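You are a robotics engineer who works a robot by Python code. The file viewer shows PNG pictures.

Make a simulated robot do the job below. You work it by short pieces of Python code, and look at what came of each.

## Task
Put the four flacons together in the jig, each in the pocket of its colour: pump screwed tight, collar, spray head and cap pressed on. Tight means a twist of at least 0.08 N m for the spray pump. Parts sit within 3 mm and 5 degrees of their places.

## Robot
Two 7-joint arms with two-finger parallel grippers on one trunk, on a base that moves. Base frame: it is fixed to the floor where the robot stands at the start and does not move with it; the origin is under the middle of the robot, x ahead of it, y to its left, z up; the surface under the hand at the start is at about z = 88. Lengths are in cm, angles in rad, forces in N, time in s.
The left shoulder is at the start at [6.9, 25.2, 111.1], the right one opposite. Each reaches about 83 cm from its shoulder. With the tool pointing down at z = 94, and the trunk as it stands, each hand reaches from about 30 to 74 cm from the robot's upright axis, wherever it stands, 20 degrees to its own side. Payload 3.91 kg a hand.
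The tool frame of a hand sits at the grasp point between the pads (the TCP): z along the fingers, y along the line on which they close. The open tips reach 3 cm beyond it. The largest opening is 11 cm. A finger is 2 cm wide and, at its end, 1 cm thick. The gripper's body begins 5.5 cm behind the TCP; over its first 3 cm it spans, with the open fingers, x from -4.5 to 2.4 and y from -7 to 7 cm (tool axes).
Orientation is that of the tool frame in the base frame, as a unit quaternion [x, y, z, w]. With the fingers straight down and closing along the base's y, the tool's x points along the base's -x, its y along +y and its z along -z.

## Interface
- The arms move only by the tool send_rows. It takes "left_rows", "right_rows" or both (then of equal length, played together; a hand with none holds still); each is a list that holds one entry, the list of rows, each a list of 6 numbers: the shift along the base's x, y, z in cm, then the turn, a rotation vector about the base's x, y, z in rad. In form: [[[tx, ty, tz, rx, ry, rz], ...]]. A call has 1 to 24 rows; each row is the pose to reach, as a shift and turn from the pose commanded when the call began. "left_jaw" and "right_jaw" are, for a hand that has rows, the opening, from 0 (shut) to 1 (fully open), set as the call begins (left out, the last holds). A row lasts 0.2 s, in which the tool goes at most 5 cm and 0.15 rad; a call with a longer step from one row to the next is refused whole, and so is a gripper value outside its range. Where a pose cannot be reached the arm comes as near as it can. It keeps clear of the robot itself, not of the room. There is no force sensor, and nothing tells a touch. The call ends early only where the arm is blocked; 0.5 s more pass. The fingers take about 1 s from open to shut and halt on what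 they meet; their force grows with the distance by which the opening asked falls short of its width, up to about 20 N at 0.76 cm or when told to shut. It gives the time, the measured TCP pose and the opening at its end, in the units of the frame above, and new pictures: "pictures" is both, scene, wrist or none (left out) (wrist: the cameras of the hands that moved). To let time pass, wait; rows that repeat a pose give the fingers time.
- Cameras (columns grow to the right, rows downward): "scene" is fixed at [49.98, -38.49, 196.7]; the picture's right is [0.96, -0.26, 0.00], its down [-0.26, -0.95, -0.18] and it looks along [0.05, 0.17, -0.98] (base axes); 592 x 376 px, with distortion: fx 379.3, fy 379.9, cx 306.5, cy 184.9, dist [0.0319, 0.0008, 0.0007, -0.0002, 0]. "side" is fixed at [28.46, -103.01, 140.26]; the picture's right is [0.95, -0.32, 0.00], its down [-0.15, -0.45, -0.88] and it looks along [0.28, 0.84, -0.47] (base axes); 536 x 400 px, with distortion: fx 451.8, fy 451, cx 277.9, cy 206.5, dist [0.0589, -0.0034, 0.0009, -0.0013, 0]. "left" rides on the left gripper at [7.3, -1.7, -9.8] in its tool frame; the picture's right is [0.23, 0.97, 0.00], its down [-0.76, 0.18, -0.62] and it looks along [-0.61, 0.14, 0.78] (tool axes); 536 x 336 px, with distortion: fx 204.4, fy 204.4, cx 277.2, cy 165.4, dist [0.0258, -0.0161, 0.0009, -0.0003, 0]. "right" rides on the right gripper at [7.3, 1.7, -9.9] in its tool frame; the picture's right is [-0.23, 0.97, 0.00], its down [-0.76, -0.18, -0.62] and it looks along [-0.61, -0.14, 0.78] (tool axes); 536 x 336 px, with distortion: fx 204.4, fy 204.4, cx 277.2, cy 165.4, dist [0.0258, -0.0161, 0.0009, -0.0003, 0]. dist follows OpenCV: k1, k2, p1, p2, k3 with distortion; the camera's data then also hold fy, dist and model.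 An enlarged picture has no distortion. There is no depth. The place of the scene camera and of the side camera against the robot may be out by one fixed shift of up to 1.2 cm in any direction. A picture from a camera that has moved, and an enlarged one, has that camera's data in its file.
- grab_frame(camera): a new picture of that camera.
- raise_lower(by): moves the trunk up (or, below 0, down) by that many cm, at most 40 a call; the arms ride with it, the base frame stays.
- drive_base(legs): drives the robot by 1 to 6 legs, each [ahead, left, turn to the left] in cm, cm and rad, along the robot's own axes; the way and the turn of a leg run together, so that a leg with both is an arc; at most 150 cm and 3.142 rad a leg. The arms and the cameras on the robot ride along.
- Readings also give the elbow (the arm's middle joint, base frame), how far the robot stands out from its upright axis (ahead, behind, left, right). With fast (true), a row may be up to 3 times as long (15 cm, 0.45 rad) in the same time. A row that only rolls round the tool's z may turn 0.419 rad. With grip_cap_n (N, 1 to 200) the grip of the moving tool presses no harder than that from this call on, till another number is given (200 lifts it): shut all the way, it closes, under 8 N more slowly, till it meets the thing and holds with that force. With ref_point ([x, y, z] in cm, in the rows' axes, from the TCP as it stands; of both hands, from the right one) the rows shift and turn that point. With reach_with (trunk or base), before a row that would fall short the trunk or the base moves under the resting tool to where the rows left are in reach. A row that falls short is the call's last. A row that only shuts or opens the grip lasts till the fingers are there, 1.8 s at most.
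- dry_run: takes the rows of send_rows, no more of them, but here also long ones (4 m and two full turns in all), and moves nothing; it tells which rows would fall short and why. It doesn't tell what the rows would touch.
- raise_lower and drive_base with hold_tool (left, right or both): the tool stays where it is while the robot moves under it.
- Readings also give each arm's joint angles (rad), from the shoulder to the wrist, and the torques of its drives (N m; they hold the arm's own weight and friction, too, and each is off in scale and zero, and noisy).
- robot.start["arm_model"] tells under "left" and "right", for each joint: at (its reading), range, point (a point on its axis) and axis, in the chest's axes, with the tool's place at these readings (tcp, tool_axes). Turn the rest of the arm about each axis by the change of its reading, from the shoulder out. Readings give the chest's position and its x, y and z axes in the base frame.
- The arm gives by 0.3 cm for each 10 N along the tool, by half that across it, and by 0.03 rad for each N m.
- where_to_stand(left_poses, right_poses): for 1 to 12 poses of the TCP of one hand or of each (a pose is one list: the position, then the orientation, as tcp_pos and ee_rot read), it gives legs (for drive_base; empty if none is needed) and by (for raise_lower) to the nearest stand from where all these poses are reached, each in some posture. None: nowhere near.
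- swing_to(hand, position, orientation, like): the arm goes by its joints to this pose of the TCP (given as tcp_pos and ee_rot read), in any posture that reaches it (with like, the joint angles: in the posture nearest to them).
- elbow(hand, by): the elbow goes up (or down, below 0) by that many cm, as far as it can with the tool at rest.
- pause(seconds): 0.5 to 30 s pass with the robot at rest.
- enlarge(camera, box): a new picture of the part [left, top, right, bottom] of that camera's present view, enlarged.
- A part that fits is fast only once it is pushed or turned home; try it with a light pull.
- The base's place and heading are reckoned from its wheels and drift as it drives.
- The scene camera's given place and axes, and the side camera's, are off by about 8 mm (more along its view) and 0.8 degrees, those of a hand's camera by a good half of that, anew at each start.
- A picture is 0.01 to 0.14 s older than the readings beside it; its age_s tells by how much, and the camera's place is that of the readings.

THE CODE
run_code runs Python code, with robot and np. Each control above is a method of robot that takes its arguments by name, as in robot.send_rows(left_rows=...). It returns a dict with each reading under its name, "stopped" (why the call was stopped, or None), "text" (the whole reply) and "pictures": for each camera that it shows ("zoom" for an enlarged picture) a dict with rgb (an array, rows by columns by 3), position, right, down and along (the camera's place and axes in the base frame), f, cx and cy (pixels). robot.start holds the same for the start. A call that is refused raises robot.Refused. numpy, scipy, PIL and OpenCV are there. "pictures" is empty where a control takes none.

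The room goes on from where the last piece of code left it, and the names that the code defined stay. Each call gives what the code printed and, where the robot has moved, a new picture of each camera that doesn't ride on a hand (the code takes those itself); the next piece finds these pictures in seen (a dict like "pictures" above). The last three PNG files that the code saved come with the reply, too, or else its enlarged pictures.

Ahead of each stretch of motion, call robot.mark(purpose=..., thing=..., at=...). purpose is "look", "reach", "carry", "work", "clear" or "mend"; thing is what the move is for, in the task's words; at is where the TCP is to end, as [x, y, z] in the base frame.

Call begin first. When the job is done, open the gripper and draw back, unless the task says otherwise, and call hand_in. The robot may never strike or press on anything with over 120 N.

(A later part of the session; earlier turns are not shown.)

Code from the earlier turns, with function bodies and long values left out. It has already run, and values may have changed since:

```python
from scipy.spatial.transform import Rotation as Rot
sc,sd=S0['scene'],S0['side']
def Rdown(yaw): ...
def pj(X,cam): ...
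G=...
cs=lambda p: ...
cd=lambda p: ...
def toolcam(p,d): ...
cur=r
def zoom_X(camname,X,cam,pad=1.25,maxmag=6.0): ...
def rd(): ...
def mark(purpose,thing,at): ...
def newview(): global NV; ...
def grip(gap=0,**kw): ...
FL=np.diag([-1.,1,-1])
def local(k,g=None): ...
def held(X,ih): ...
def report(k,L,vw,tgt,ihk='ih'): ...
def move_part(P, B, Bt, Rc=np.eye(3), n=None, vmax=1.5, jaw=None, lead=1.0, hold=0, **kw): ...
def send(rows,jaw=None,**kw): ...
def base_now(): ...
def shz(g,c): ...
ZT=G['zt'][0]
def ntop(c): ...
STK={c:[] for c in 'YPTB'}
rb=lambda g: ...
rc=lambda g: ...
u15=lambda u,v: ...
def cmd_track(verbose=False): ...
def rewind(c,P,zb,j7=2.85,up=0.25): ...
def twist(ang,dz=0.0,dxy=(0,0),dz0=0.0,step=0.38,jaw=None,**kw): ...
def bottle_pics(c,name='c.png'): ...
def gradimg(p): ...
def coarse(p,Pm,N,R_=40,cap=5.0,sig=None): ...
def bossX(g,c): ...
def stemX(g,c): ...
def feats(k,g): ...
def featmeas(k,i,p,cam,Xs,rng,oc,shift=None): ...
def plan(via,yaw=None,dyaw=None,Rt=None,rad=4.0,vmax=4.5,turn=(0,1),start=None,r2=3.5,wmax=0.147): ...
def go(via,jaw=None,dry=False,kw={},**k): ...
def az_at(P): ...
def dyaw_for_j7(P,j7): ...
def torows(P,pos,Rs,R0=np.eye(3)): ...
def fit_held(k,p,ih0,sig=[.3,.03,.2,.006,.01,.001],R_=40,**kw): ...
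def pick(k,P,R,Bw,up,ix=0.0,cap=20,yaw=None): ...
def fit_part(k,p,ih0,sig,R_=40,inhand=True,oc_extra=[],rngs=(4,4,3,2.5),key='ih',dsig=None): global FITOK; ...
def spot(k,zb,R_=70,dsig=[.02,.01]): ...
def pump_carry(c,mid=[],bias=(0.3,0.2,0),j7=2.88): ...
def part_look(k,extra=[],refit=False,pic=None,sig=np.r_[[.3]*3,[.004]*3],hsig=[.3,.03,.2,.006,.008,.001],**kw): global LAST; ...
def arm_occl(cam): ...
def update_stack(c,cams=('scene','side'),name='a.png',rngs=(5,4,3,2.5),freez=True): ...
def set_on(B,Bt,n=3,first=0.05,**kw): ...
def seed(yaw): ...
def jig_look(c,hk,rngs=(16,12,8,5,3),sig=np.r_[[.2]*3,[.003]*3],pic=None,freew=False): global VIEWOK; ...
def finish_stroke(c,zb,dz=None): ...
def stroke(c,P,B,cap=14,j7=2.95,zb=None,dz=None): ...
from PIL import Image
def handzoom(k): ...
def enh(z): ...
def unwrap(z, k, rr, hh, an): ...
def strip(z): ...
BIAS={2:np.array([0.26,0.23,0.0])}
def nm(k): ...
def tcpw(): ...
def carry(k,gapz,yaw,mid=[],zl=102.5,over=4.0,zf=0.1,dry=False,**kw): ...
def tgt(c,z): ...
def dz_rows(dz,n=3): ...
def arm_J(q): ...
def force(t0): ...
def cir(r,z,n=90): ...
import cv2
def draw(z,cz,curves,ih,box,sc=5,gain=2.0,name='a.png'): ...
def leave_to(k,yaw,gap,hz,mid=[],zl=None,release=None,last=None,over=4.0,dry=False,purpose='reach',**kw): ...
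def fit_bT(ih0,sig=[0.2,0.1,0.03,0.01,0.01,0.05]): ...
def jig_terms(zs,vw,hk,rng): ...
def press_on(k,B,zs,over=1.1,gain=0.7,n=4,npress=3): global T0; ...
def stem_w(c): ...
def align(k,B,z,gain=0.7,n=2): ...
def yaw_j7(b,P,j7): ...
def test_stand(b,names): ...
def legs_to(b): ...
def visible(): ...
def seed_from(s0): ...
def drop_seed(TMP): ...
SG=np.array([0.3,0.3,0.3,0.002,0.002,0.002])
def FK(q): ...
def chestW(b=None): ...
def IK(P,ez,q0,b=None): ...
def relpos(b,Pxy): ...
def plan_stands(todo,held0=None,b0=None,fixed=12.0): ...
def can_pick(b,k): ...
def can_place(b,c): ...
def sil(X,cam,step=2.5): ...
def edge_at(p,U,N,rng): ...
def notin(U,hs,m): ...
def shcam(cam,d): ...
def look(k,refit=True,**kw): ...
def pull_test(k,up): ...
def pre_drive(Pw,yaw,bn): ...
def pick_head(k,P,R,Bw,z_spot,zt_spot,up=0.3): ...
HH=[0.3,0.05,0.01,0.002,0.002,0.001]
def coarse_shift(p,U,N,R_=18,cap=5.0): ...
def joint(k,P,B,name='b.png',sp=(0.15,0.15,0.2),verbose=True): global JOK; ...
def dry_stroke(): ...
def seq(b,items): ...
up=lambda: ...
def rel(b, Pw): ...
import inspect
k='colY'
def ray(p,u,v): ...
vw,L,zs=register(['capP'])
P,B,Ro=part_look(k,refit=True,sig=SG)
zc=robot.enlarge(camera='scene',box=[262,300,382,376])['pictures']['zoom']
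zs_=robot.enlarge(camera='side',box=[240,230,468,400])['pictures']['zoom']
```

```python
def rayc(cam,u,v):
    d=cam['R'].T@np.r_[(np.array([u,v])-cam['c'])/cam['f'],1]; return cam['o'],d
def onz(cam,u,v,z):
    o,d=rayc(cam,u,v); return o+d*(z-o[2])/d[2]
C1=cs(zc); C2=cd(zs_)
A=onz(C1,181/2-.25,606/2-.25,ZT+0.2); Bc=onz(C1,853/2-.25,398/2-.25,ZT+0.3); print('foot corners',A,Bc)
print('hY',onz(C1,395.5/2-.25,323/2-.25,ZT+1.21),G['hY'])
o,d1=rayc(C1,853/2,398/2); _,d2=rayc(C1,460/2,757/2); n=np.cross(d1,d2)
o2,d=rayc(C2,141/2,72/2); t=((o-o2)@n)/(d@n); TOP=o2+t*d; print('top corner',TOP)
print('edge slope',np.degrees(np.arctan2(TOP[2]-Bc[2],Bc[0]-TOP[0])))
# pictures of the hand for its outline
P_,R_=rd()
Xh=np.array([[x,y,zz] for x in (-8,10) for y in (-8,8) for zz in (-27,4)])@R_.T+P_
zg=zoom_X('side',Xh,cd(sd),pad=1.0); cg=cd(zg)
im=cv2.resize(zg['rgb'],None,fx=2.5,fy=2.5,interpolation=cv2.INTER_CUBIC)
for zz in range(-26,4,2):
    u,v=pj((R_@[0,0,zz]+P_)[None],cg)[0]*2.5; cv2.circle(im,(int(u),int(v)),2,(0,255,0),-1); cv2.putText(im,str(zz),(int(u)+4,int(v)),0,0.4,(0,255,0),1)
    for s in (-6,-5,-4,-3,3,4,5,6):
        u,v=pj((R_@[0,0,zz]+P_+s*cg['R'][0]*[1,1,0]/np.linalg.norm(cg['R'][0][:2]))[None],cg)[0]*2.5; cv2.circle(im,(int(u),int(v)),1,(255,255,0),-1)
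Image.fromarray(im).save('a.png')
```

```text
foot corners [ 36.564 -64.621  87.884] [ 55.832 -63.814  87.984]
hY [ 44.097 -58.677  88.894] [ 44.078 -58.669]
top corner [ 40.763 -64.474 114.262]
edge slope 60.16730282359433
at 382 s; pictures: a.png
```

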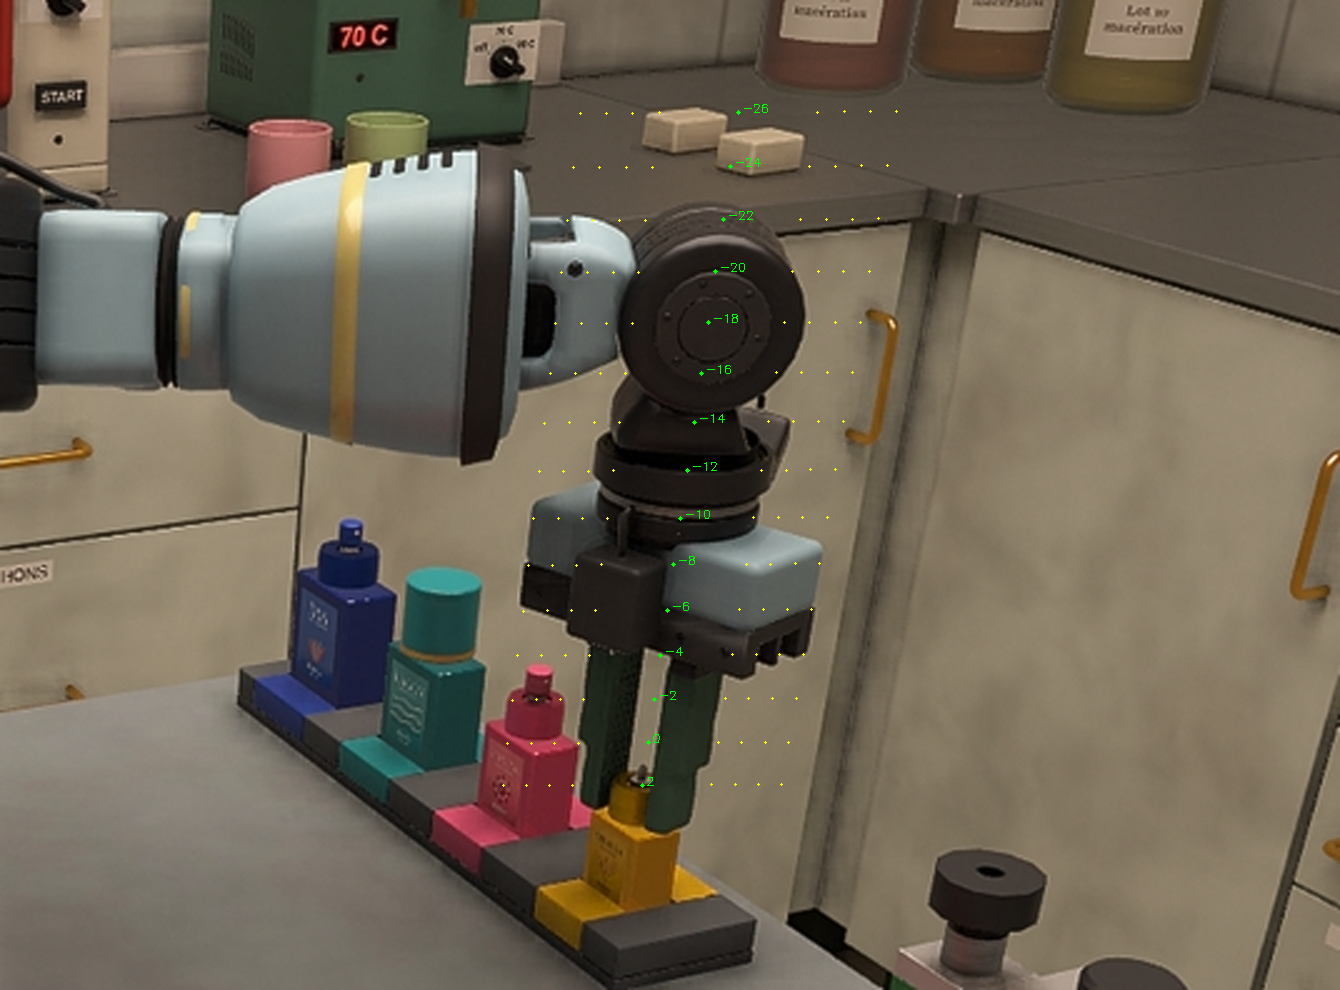

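```python
print(FL)
TAU=0.07
def Rtilt(yaw,tau=TAU): return Rdown(yaw)@Rot.from_euler('y',-tau).as_matrix()
yw=4.75; Rt=Rtilt(yw); print(Rt)
P0=tcpw(); H=np.array([G['hY'][0],G['hY'][1]+0.85,94.0])
via=[[P0[0],P0[1],103.0],[H[0]+1.5,H[1]+3.0,100.5],list(H)]
go(via,yaw=yw,Rt=Rt,dry=True,turn=(0.1,0.85))
Pp,pos,Rs=plan(via,yaw=yw,Rt=Rt,turn=(0.1,0.85)); print(np.round(pos,1))
rows=torows(Pp,np.vstack([pos,H+[0,-0.6,-3.0]]),Rs+[Rs[-1]]); print(robot.dry_run(left_rows=[rows])['text'])
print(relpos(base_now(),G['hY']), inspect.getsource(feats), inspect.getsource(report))
```

```text
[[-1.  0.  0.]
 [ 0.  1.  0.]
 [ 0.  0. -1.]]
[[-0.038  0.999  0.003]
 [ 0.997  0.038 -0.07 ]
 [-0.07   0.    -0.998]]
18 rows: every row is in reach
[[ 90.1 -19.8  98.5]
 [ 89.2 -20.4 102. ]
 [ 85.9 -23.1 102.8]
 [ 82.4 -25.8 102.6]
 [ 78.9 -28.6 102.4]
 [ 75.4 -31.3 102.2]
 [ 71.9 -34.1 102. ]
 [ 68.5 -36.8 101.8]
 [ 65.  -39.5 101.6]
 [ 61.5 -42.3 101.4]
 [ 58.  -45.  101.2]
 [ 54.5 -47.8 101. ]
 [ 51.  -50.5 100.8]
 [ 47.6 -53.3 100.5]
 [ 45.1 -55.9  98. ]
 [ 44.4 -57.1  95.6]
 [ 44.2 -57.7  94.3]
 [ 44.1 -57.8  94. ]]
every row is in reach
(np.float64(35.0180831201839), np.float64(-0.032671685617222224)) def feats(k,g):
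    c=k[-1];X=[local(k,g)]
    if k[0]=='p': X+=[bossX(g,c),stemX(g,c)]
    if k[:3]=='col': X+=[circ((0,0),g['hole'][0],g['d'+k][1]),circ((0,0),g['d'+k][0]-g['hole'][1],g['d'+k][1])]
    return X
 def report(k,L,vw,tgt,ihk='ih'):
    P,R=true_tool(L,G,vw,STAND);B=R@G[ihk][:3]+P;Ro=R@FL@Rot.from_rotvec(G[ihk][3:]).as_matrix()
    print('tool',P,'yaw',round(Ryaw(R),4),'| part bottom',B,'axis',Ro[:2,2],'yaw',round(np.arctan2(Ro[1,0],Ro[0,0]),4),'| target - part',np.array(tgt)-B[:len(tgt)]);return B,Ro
at 382 s; pictures: scene, side
```

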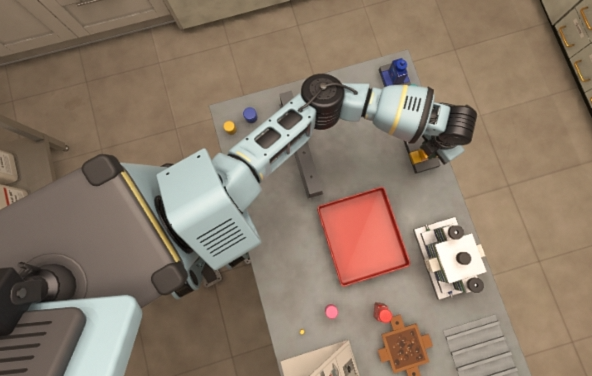

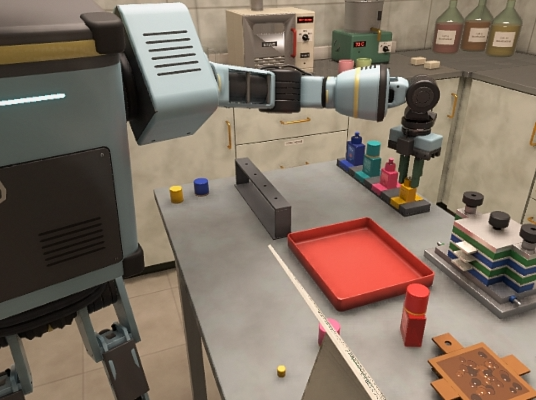

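```python
g0=cur['left_finger_gap']
mark('clear',nm('colY'),[P0[0],P0[1],103]); grip(3.6)
assert cur['left_finger_gap']>g0+0.6
k='hY'; P0=tcpw()
via=[[P0[0],P0[1],103.5],[H[0]+1.5,H[1]+3.0,100.5],list(H)]
mark('reach',nm(k),[G[k][0],G[k][1]+0.3,91.1])
go(via,yaw=yw,Rt=Rt,turn=(0.1,0.85))
P,R,Bw=spot(k,ZT); z_spot=G['sp'][2]; zt_spot=tcpw()[2]
print(R)
zc=robot.enlarge(camera='scene',box=[240,250,400,376])['pictures']['zoom']; zs_=robot.enlarge(camera='side',box=[190,170,420,400])['pictures']['zoom']
out=Image.new('RGB',(zc['rgb'].shape[1]+zs_['rgb'].shape[1],max(zc['rgb'].shape[0],zs_['rgb'].shape[0]))); out.paste(Image.fromarray(zc['rgb']),(0,0)); out.paste(Image.fromarray(zs_['rgb']),(zc['rgb'].shape[1],0)); out.save('a.png')
```

```text
t 383.0 tcp(w) [ 90.058 -19.756  96.94 ] yaw -2.786 zax [ 0.    -0.002] gap 3.63 stopped None 
  q [-0.733, 1.103, 1.147, 1.229, 1.279, -1.606, -2.257] tau [-0.49, 10.31, 9.27, 2.18, 0.01, -0.1, -0.03] elbow [61.4, -7.61, 115.62] chest z 124.16
t 387.1 tcp(w) [ 44.145 -57.799  93.92 ] yaw -1.532 zax [ 0.002 -0.071] gap 3.63 stopped None 
  q [-0.963, 2.32, 0.726, 2.185, 1.386, -0.934, 1.084] tau [9.72, 1.45, 7.65, 1.45, -0.16, 0.09, 0.14] elbow [62.76, -41.47, 130.62] chest z 124.14
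part in tool [-0.352  0.051  6.22   0.001  0.07   0.   ] [0.033 0.007 0.067] dims [0.597 1.216] shift [ 9. 10.] 4.8 104 0.12 ok
seen at [ 44.246 -58.775  87.704] expected [ 44.078 -58.669  87.684] tool [ 44.169 -57.995  93.884]
[[-0.037  0.999  0.002]
 [ 0.997  0.037 -0.069]
 [-0.069 -0.001 -0.998]]
at 387 s; pictures: scene, side, b.png, a.png
```

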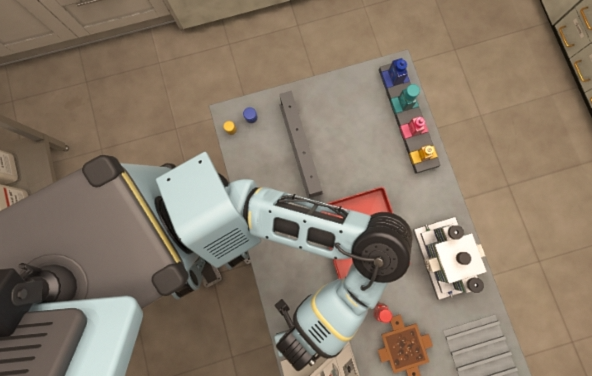

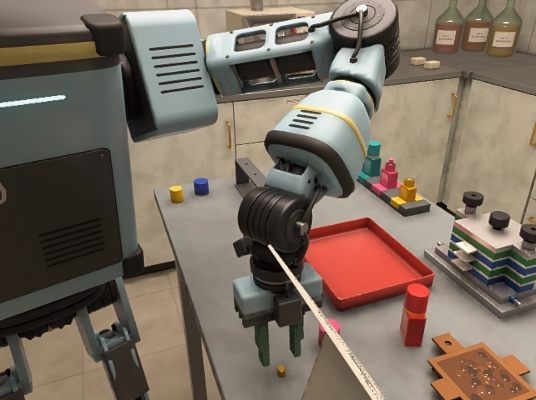

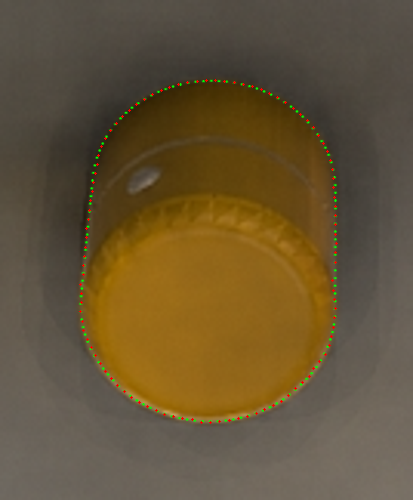

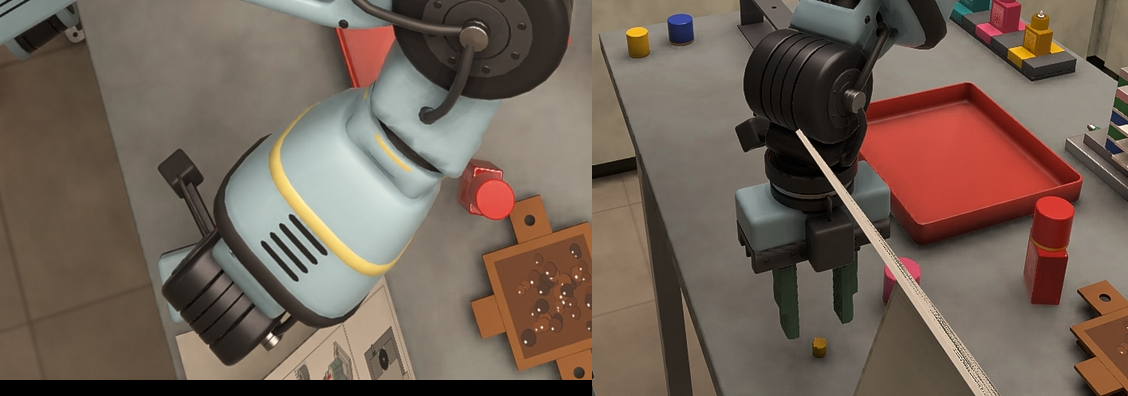

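```python
assert FITOK
ix,up=-0.1,0.46
sp=G['sp'].copy()
Pt=Bw-R@np.array([ix,0.025,3+up]); print(Pt-P)
move_part(P,P,Pt,np.eye(3),vmax=1.5,lead=0.55)
grip(0,grip_cap_n=20)
vw,L=newview(); ih0=np.array([ix,0.025,3+up,0,sp[4],0])
zh=zoom_X('left',held(np.vstack(feats(k,G)),ih0),toolcam(L,G['c_left']),pad=1.5)
fit_part(k,zh,ih0,[.3,.03,.15,.006,.008,.001]).save('c.png')
print(cur['left_finger_gap'],tcpw(), 'z by spot', (R.T@(Bw-(P+[0,0,tcpw()[2]-zt_spot]+np.r_[(Pt-P)[:2],0])))) 
```

```text
[ 0.041 -0.442 -2.736]
t 388.1 tcp(w) [ 44.176 -58.368  90.97 ] yaw -1.533 zax [ 0.001 -0.069] gap 3.63 stopped None 
  q [-1.035, 2.358, 0.714, 2.133, 1.33, -0.887, 1.11] tau [10.32, 0.98, 7.88, 1.22, -0.2, 0.0, 0.09] elbow [62.35, -42.67, 129.3] chest z 124.14
t 388.8 tcp(w) [ 44.176 -58.368  90.97 ] yaw -1.533 zax [ 0.001 -0.069] gap 1.12 stopped None 
  q [-1.035, 2.358, 0.714, 2.135, 1.33, -0.887, 1.11] tau [11.16, 1.22, 7.55, 1.49, -0.1, -0.04, 0.04] elbow [62.35, -42.67, 129.3] chest z 124.14
part in tool [-0.192  0.046  3.507 -0.     0.069 -0.   ] [0.018 0.007 0.036] dims [0.597 1.216] shift [1. 5.] 4.9 41 0.12 ok
1.12 [ 44.176 -58.368  90.97 ] z by spot [-0.115  0.025  3.246]
at 389 s; pictures: scene, side, c.png
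```

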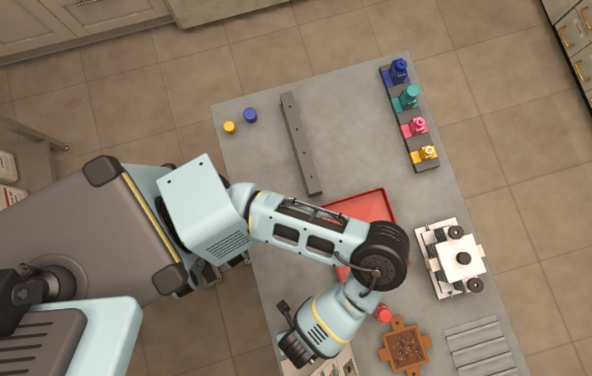

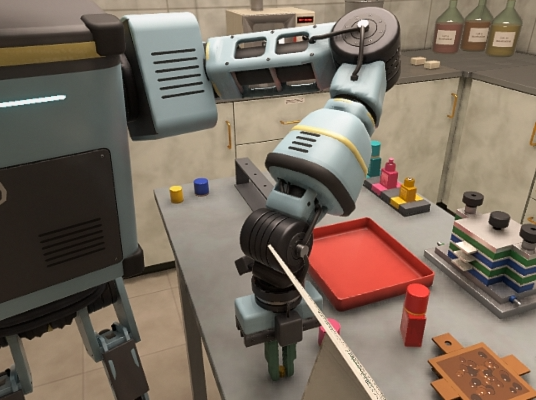

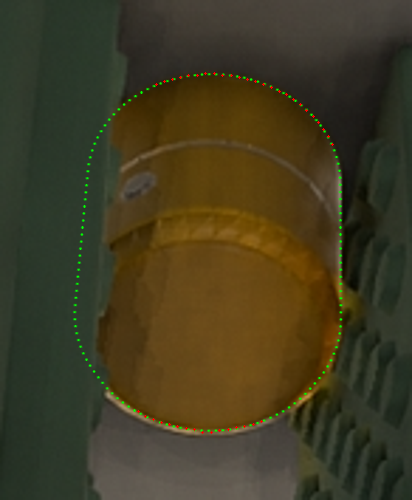

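```python
i=G['ih'].copy(); zi=3.32; i[0]+=(i[2]-zi)*0.55; i[2]=zi; i[1]=0.03; G['ih']=i
Pw=tcpw(); Xs=np.array([[Pw[0]-2.5,Pw[1]-1,ZT-0.3],[Pw[0]+2.5,Pw[1]+1,ZT+3]])
zq=zoom_X('side',Xs,cd(sd),pad=1.0); cq=cd(zq)
Bh=np.r_[G['hY'][:2],ZT]; Ptrue=Bh-R@G['ih'][:3]
im=np.clip(255*(zq['rgb']/255.)**0.7,0,255).astype(np.uint8); sc_=2.5; im=cv2.resize(im,None,fx=sc_,fy=sc_,interpolation=cv2.INTER_CUBIC)
for X in [held(local(k),G['ih'])@R.T+Ptrue]:
    for u,v in sil(X,cq,4)[1]: cv2.circle(im,(int((u+.5)*sc_),int((v+.5)*sc_)),1,(0,255,0),-1)
for s in (-1,1):
    for x in (-0.9,0.9):
        for y in (0.56,1.5):
            u,v=pj((R@[x,s*y,3.25]+Ptrue)[None],cq)[0]; cv2.circle(im,(int((u+.5)*sc_),int((v+.5)*sc_)),2,(255,0,0),-1)
Image.fromarray(im).save('a.png'); print(Ptrue, Pw, zq['f'], G['ih'])
```

```text
[ 44.038 -58.351  90.989] [ 44.176 -58.368  90.97 ] 2725.1 [-0.089  0.03   3.32  -0.     0.069 -0.   ]
at 389 s; pictures: a.png
```

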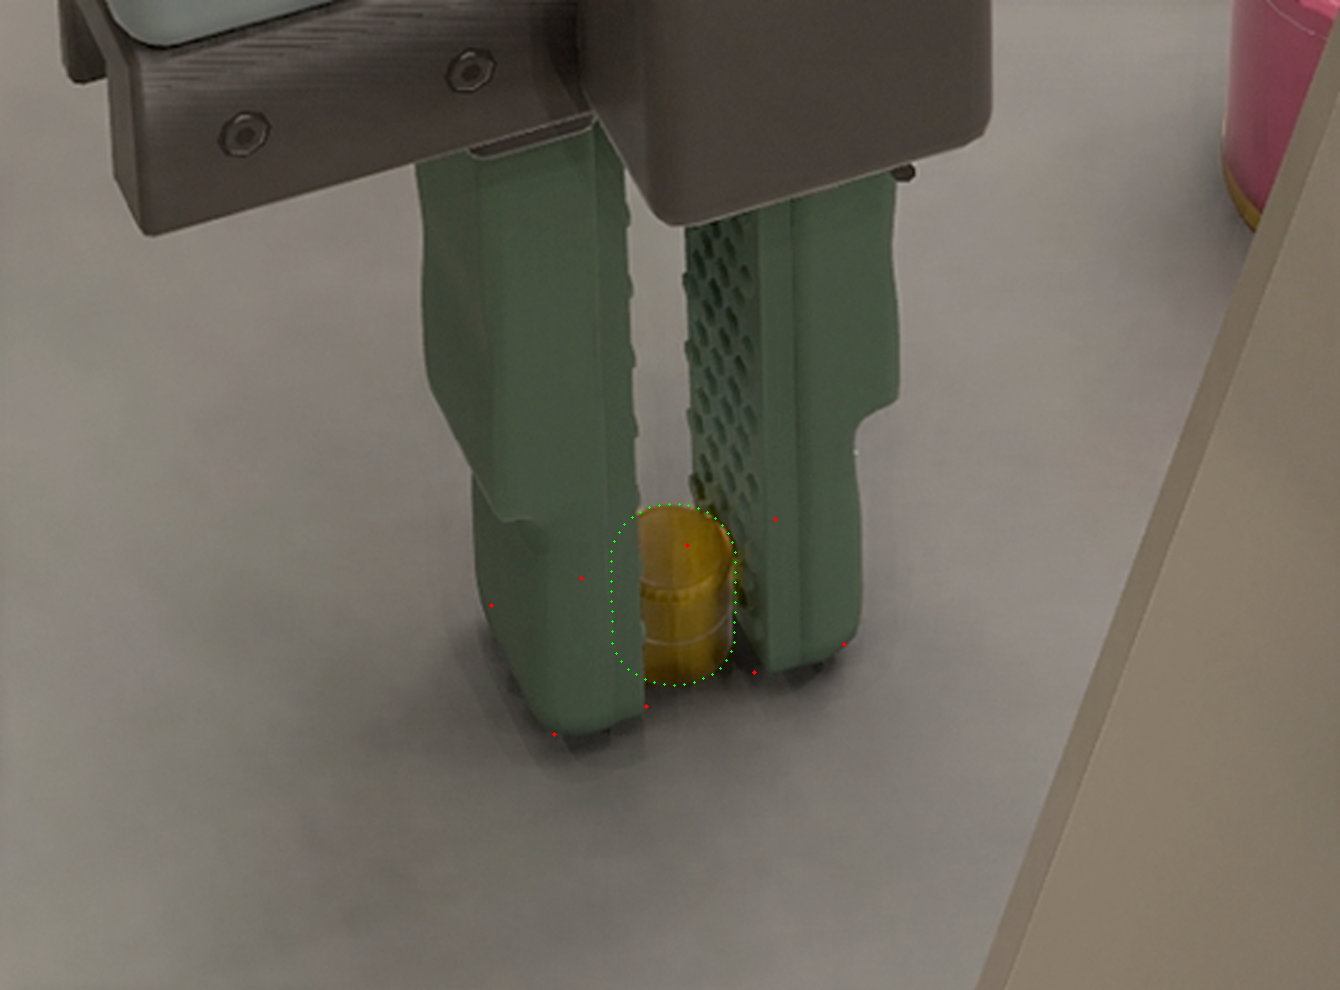

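```python
BIAS[6]=np.array([-0.2,0.1,-0.08])
c='Y'; q=G['qY']; yaw=4.12; gapz=3.3
Rt=Rtilt(yaw,G['ih'][4])
Pt=np.array([q[0],q[1],shz(G,c)+gapz])-Rt@G['ih'][:3]-BIAS[6]
P0=tcpw()
via=[[P0[0],P0[1]+0.6,96.0],[P0[0]+3,P0[1]+6,101.0],[Pt[0],Pt[1],Pt[2]+4.0],list(Pt)]
print(np.round(via,2))
go(via,yaw=yaw,Rt=Rt,dry=True,turn=(0.25,0.85))
mark('carry',nm(k),[Pt[0],Pt[1],Pt[2]-gapz+1.96])
go(via,yaw=yaw,Rt=Rt,turn=(0.25,0.85))
P,B,Ro=look(k,hsig=HH,sig=SG)
```

```text
[[ 44.18 -57.77  96.  ]
 [ 47.18 -52.37 101.  ]
 [ 90.58 -19.37 103.9 ]
 [ 90.58 -19.37  99.9 ]]
19 rows: every row is in reach
t 393.1 tcp(w) [ 90.615 -19.036 100.06 ] yaw -2.161 zax [-0.04 -0.06] gap 1.12 stopped None 
  q [-0.768, 1.133, 1.257, 1.159, 1.337, -1.682, -1.696] tau [-0.83, 9.9, 7.7, 2.79, 0.05, -0.02, 0.02] elbow [62.29, -7.81, 117.18] chest z 124.4
v159 [-0.157 -0.399 -0.134 -0.002 -0.003 -0.013] seed [-0.069 -0.174  0.014] inliers 136 136 ok [('jlP', 42, 0.1), ('jlY', 39, 0.27), ('jrY', 66, 0.26), ('qY', 21, 0.4)]
part in tool [-0.106  0.013  3.327 -0.     0.068 -0.   ] [0.006 0.006 0.01 ] dims [0.597 1.216] shift [-1.  1.] 4.2 36 0.5 ok
tool [ 90.554 -18.581  99.934] yaw -2.1524 | part bottom [ 90.342 -18.877  96.625] axis [0.012 0.003] yaw -2.153 | target - part [-0.116 -0.673]
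bottom above shoulder 3.413
joint: coarse [-2. -3.] shift [-0.028 -0.146 -0.232] +- [0.003 0.004 0.007] side [-0.051 -0.01 ] [('h', 60, 0.54), ('h', 23, 0.14), ('p', 28, 0.38), ('s', 131, 0.17), ('s', 35, 0.14)] ok
   target - part [-0.088 -0.527] bottom above shoulder 3.181
view/fit ok (np.True_, np.True_)
at 393 s; pictures: scene, side, b.png
```

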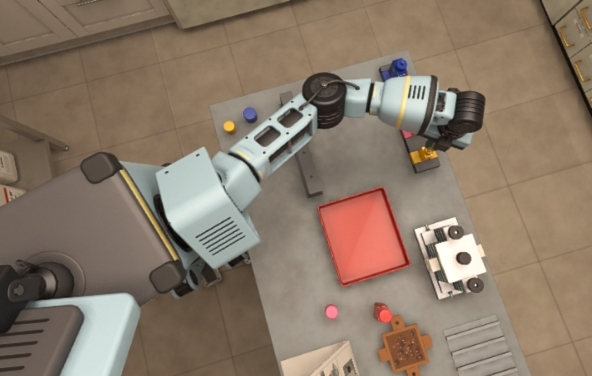

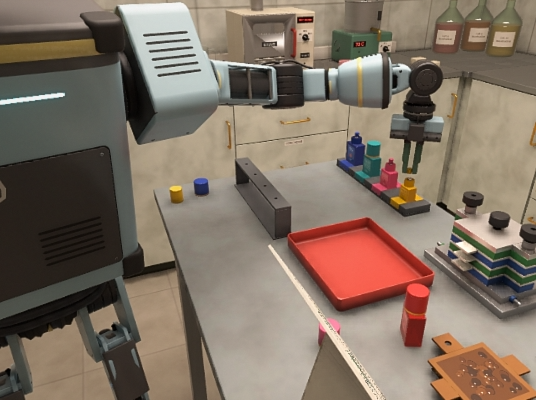

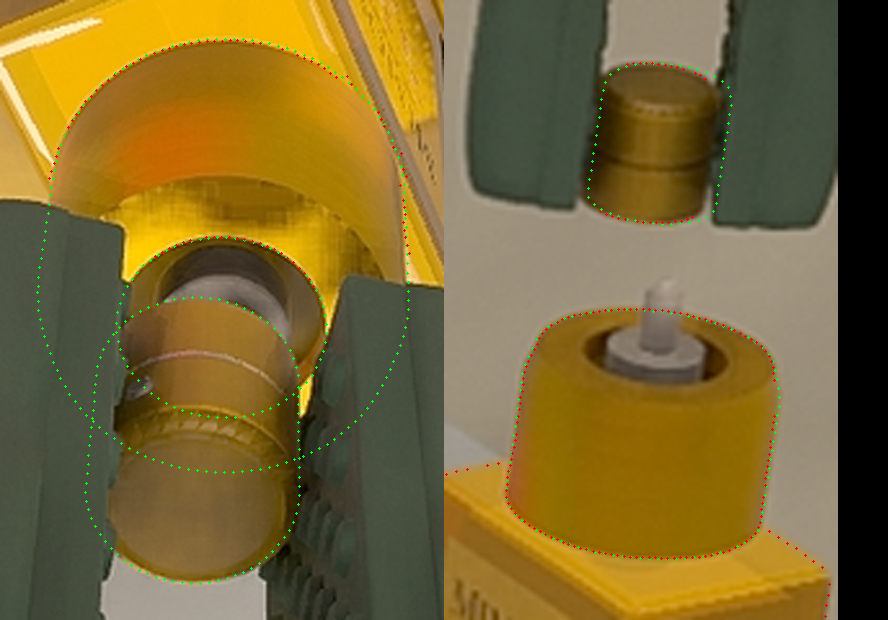

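```python
print('true - reading',P-tcpw())
align(k,B,3.02,gain=0.75,n=2)
P,B,Ro=look(k,hsig=HH,sig=SG)
```

```text
true - reading [-0.09   0.31  -0.358]
t 393.8 tcp(w) [ 90.691 -19.385  99.96 ] yaw -2.161 zax [-0.04 -0.06] gap 1.12 stopped None 
  q [-0.759, 1.14, 1.232, 1.159, 1.34, -1.672, -1.684] tau [-0.91, 9.98, 9.44, 2.75, -0.02, 0.01, 0.07] elbow [62.51, -8.35, 117.12] chest z 124.34
v160 [ 0.041 -0.303 -0.24  -0.004 -0.009 -0.015] seed [-0.149 -0.376 -0.119] inliers 115 127 ok [('jlP', 28, 0.12), ('jlY', 41, 0.21), ('jrY', 60, 0.32), ('qY', 36, 1.23)]
part in tool [-0.11   0.015  3.333  0.     0.067 -0.   ] [0.006 0.006 0.01 ] dims [0.597 1.216] shift [-2.  0.] 4.4 30 0.3 ok
tool [ 90.663 -19.252  99.947] yaw -2.1541 | part bottom [ 90.432 -19.558  96.634] axis [0.018 0.006] yaw -2.1549 | target - part [-0.206  0.009]
bottom above shoulder 3.422
joint: coarse [0. 0.] shift [-0.045 -0.055 -0.096] +- [0.003 0.004 0.006] side [-0.049 -0.003] [('h', 65, 0.47), ('h', 24, 0.2), ('p', 28, 0.27), ('s', 118, 0.13), ('s', 37, 0.15)] ok
   target - part [-0.161  0.064] bottom above shoulder 3.326
view/fit ok (np.True_, np.True_)
at 394 s; pictures: scene, side, b.png
```

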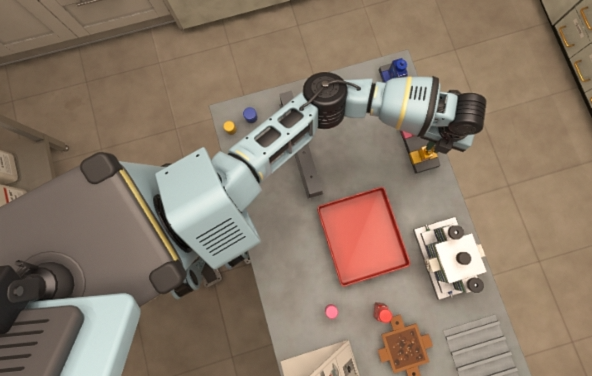

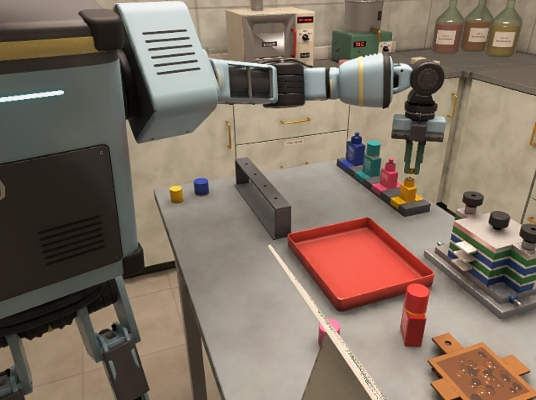

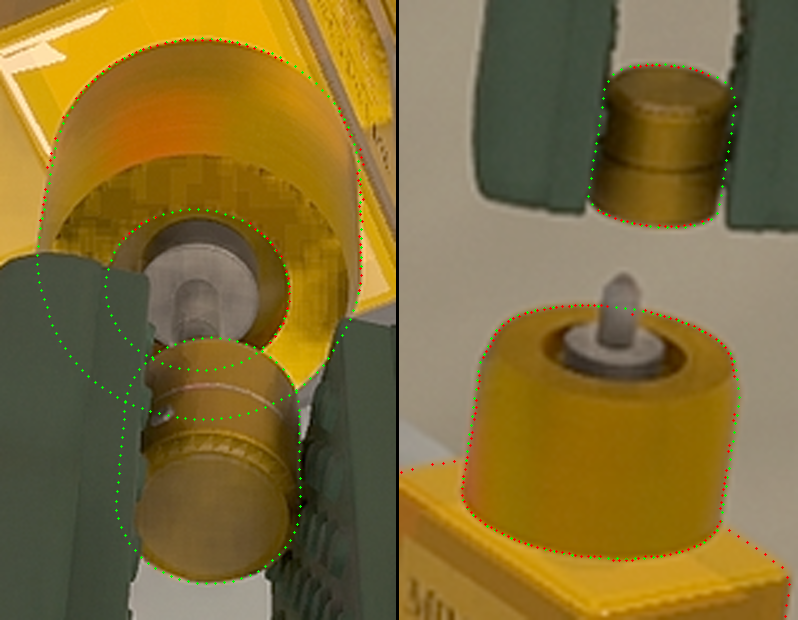

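```python
print(G['qY'], G['dcolY'], STK['Y'])
update_stack('Y',rngs=(4,3,2.5,2),name='a.png')
print(G['qY'],STK['Y'])
P,B,Ro=look(k,hsig=HH,sig=SG)
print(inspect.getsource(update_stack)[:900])
```

```text
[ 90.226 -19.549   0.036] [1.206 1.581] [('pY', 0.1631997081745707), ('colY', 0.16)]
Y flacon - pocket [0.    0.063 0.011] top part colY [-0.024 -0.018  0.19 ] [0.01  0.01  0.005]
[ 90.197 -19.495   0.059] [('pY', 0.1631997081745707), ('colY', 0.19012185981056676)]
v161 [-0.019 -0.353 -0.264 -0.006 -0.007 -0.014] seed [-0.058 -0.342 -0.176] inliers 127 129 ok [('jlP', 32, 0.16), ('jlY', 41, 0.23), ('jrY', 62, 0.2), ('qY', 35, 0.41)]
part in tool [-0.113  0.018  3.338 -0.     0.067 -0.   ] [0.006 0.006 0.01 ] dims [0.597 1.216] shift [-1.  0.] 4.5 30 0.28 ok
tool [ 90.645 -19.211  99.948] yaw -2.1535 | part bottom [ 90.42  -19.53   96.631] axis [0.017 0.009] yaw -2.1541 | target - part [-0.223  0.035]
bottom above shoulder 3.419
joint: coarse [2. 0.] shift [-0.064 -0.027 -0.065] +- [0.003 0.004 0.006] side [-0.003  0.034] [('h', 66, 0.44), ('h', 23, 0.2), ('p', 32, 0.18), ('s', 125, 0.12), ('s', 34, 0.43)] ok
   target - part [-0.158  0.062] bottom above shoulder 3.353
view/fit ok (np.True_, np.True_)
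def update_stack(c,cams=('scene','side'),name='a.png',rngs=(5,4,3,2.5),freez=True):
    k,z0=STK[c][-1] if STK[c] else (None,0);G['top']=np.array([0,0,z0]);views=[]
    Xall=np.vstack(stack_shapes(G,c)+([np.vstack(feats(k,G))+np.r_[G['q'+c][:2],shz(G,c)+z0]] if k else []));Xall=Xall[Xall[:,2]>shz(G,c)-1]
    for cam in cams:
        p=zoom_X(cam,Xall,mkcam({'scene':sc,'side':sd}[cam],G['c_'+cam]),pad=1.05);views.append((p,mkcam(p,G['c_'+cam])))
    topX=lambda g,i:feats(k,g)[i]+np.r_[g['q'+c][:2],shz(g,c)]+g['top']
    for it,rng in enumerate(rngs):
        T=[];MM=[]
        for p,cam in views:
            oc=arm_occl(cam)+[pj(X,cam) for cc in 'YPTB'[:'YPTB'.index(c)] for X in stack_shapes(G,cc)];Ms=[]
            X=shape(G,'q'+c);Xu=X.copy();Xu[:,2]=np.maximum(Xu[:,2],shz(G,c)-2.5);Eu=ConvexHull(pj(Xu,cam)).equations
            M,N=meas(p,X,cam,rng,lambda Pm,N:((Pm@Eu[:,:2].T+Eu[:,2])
at 394 s; pictures: a.png, b.png
```

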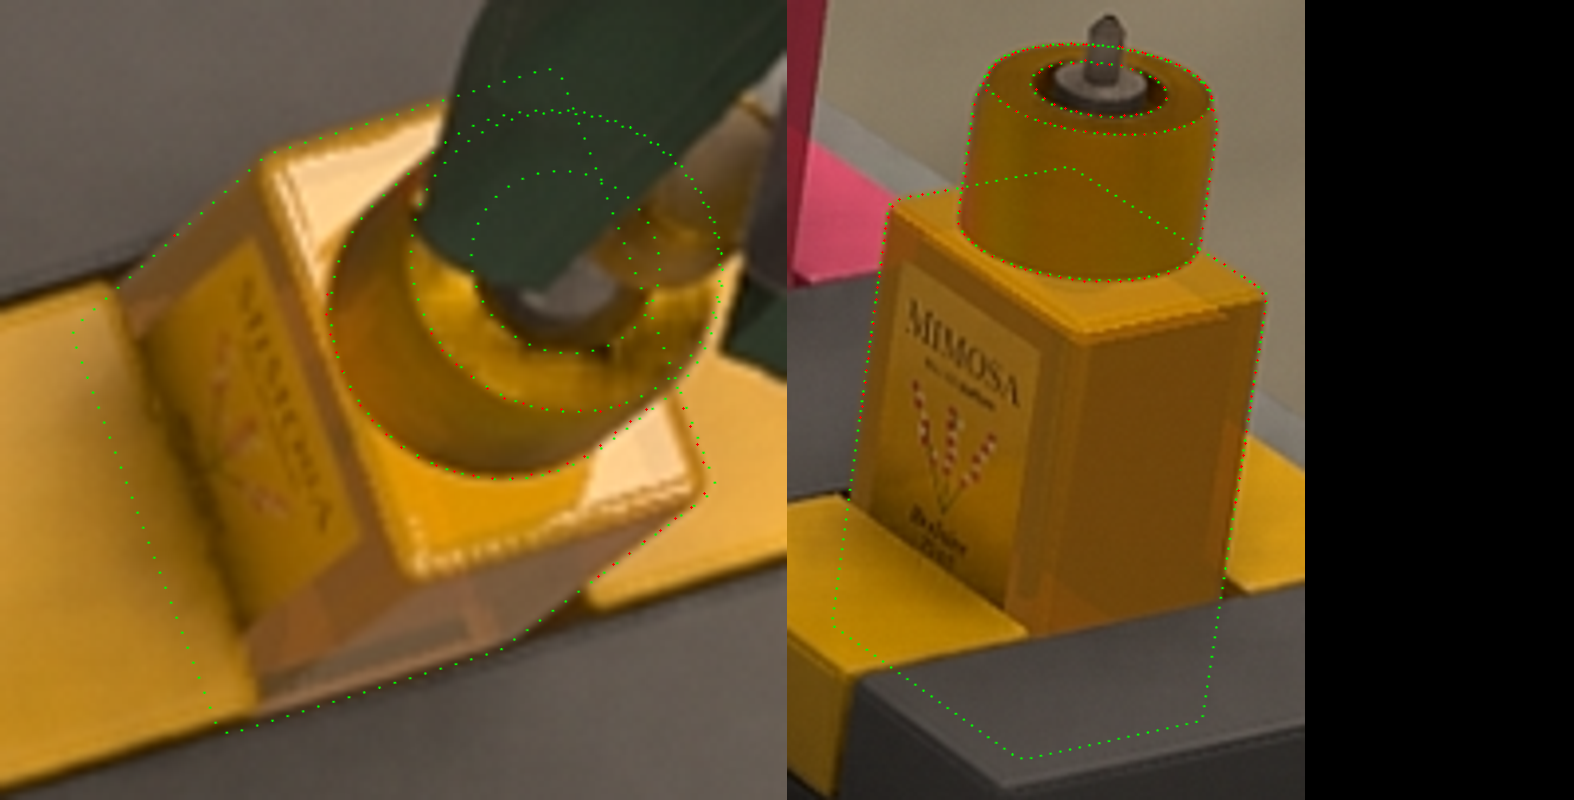

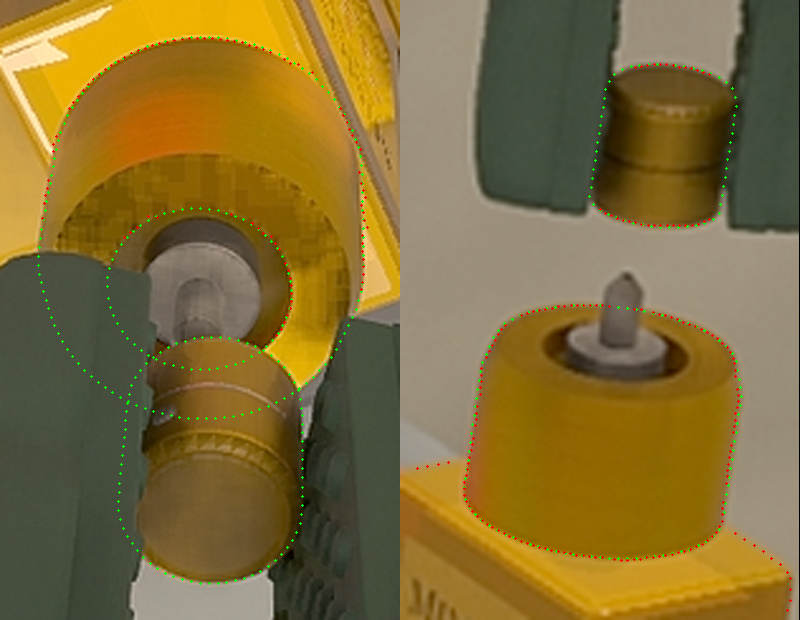

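```python
align(k,B,2.95,gain=0.6,n=2)
P,B,Ro=look(k,hsig=HH,sig=SG)
```

```text
t 394.7 tcp(w) [ 90.515 -19.558  99.49 ] yaw -2.161 zax [-0.04 -0.06] gap 1.12 stopped None 
  q [-0.756, 1.136, 1.218, 1.159, 1.342, -1.662, -1.684] tau [0.2, 9.87, 8.81, 2.07, 0.07, 0.01, -0.03] elbow [62.22, -7.99, 117.09] chest z 124.34
v162 [ 0.034 -0.289 -0.33  -0.006 -0.007 -0.012] seed [-0.046 -0.345 -0.204] inliers 110 127 ok [('jlP', 26, 0.12), ('jlY', 40, 0.16), ('jrY', 56, 0.25), ('qY', 35, 0.66)]
part in tool [-0.115  0.022  3.344 -0.     0.066 -0.   ] [0.006 0.006 0.01 ] dims [0.597 1.216] shift [-1.  0.] 4.8 32 0.3 ok
tool [ 90.582 -19.209  99.509] yaw -2.1539 | part bottom [ 90.359 -19.529  96.186] axis [0.017 0.008] yaw -2.1546 | target - part [-0.162  0.034]
bottom above shoulder 2.973
joint: coarse [3. 0.] shift [-0.06  -0.005 -0.031] +- [0.003 0.004 0.006] side [0.002 0.026] [('h', 63, 0.45), ('h', 16, 0.16), ('p', 32, 0.13), ('s', 125, 0.16), ('s', 31, 0.37)] ok
   target - part [-0.102  0.038] bottom above shoulder 2.942
view/fit ok (np.True_, np.True_)
at 395 s; pictures: scene, side, b.png
```

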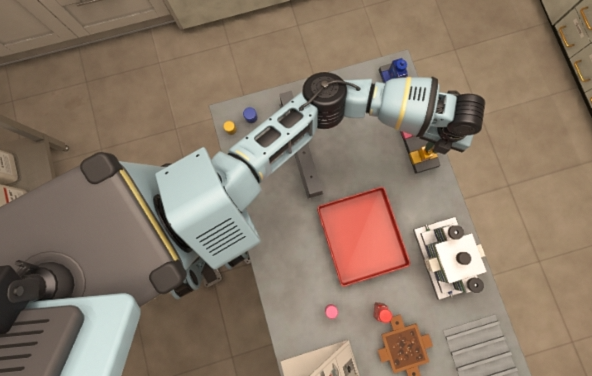

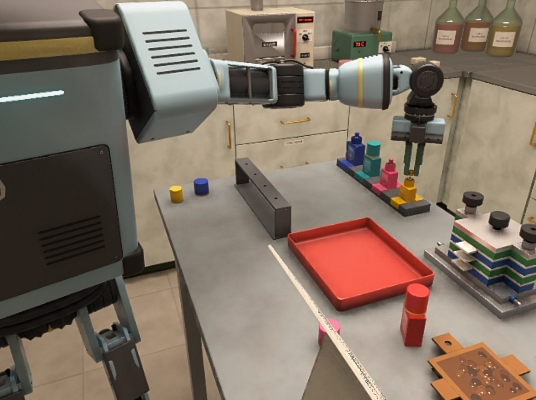

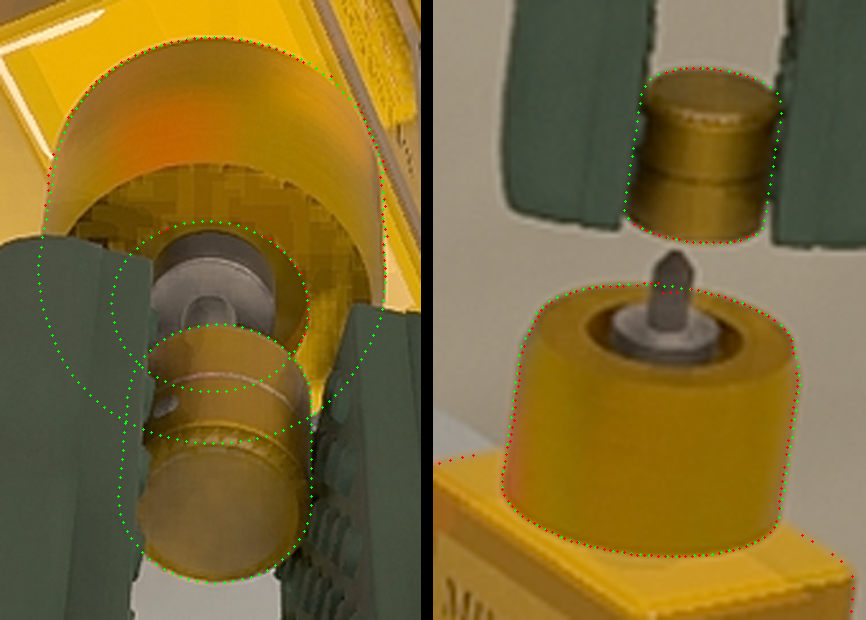

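```python
align(k,B,2.85,gain=0.85,n=1)
P,B,Ro=look(k,hsig=HH,sig=SG)
```

```text
t 395.1 tcp(w) [ 90.474 -19.519  99.42 ] yaw -2.161 zax [-0.04 -0.06] gap 1.12 stopped None 
  q [-0.756, 1.133, 1.22, 1.166, 1.34, -1.663, -1.682] tau [-1.09, 10.28, 9.69, 2.6, 0.02, -0.04, 0.12] elbow [62.13, -8.01, 116.51] chest z 124.34
v163 [ 0.153 -0.385 -0.366 -0.006 -0.01  -0.014] seed [-0.026 -0.332 -0.235] inliers 127 116 ok [('jlP', 26, 0.1), ('jlY', 40, 0.08), ('jrY', 69, 0.18), ('qY', 35, 0.68)]
part in tool [-0.119  0.021  3.35   0.     0.065 -0.   ] [0.006 0.006 0.01 ] dims [0.597 1.216] shift [-1.  0.] 4.6 32 0.27 ok
tool [ 90.543 -19.146  99.579] yaw -2.1546 | part bottom [ 90.311 -19.466  96.251] axis [0.019 0.008] yaw -2.1554 | target - part [-0.113 -0.029]
bottom above shoulder 3.038
joint: coarse [4. 0.] shift [-0.108 -0.066 -0.152] +- [0.003 0.004 0.006] side [0.003 0.035] [('h', 63, 0.51), ('h', 19, 0.18), ('p', 28, 0.17), ('s', 122, 0.12), ('s', 32, 0.43)] ok
   target - part [-0.005  0.036] bottom above shoulder 2.887
view/fit ok (np.True_, np.True_)
at 395 s; pictures: scene, side, b.png
```

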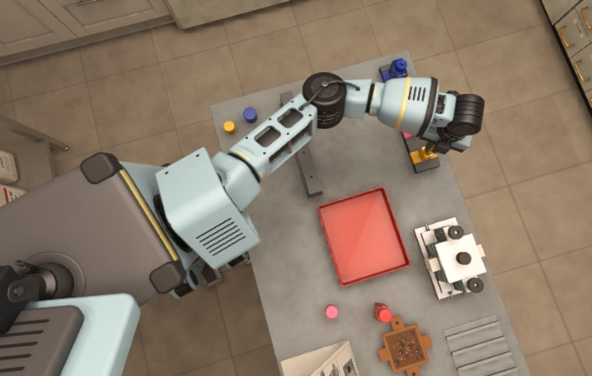

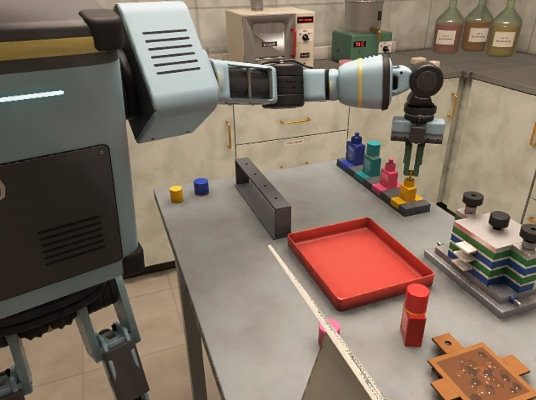

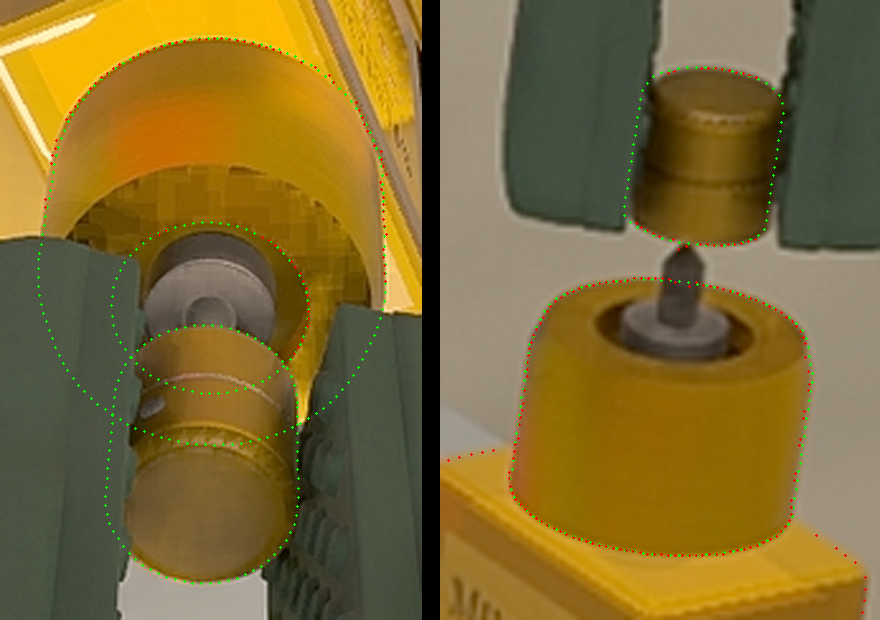

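```python
B2=B.copy(); B2[:2]=G['qY'][:2]-[-0.03,0.04]
F=press_on(k,B2,1.98,over=0.7,gain=0.5,n=3)
P,B,Ro=look(k,hsig=[0.3,0.05,0.15,0.002,0.006,0.001],sig=SG)
```

```text
t 396.7 tcp(w) [ 90.196 -19.654  98.51 ] yaw -2.163 zax [-0.034 -0.064] gap 1.12 stopped None 
  q [-0.742, 1.129, 1.185, 1.161, 1.34, -1.635, -1.684] tau [-2.4, 6.55, 3.68, 2.24, 0.21, -0.27, 0.01] elbow [62.24, -7.71, 116.38] chest z 124.35
force est [-6.5  2.9 16.7] by j1,j3 8.0 19.7
v164 [ 0.245 -0.286 -0.279 -0.006 -0.012 -0.016] seed [ 0.008 -0.342 -0.26 ] inliers 119 118 ok [('jlP', 18, 0.13), ('jlY', 40, 0.12), ('jrY', 69, 0.14), ('qY', 22, 1.12)]
part in tool [-0.175  0.035  3.442  0.     0.065 -0.   ] [0.02  0.007 0.037] dims [0.597 1.216] shift [-1.  1.] 4.3 35 0.12 ok
tool [ 90.499 -19.261  98.627] yaw -2.1565 | part bottom [ 90.247 -19.635  95.21 ] axis [0.018 0.007] yaw -2.1573 | target - part [-0.049  0.14 ]
bottom above shoulder 1.998
joint: coarse [5. 7.] shift [-0.048  0.105 -0.027] +- [0.004 0.004 0.007] side [0.025 0.08 ] [('h', 50, 0.31), ('h', 8, 1.29), ('p', 28, 0.15), ('s', 92, 0.25), ('s', 29, 0.44)] ok
   target - part [-0.001  0.035] bottom above shoulder 1.971
view/fit ok (np.True_, np.True_)
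at 397 s; pictures: scene, side, b.png
```

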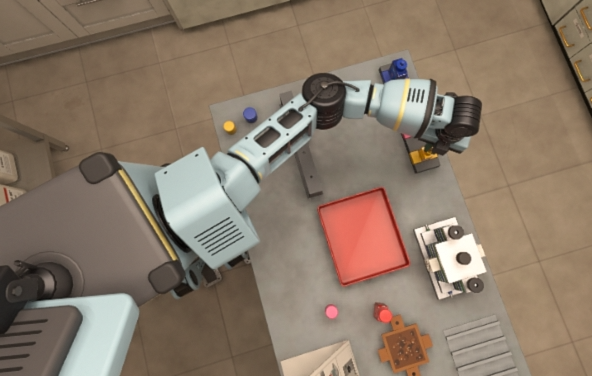

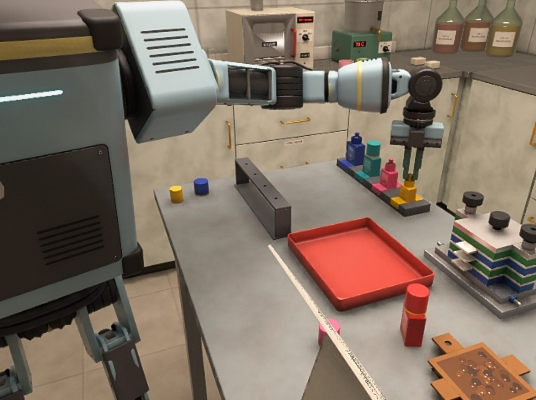

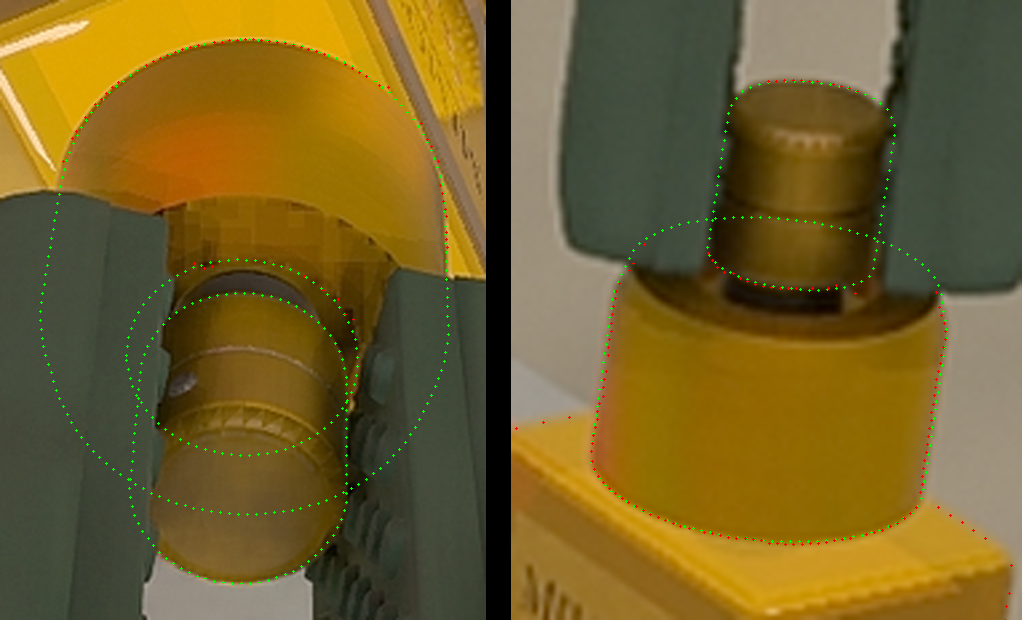

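```python
rise=pull_test(k,1.05)
```

```text
t 397.8 tcp(w) [ 90.397 -19.67   99.01 ] yaw -2.161 zax [-0.036 -0.063] gap 1.12 stopped None 
  q [-0.745, 1.127, 1.201, 1.168, 1.339, -1.651, -1.681] tau [-0.31, 10.37, 8.87, 2.59, -0.02, -0.1, 0.08] elbow [62.14, -7.99, 116.38] chest z 124.39
force est [-1.4  0.3  1.5] by j1,j3 -4.8 2.7
tool rose 0.5
at 398 s; pictures: scene, side, c.png
```

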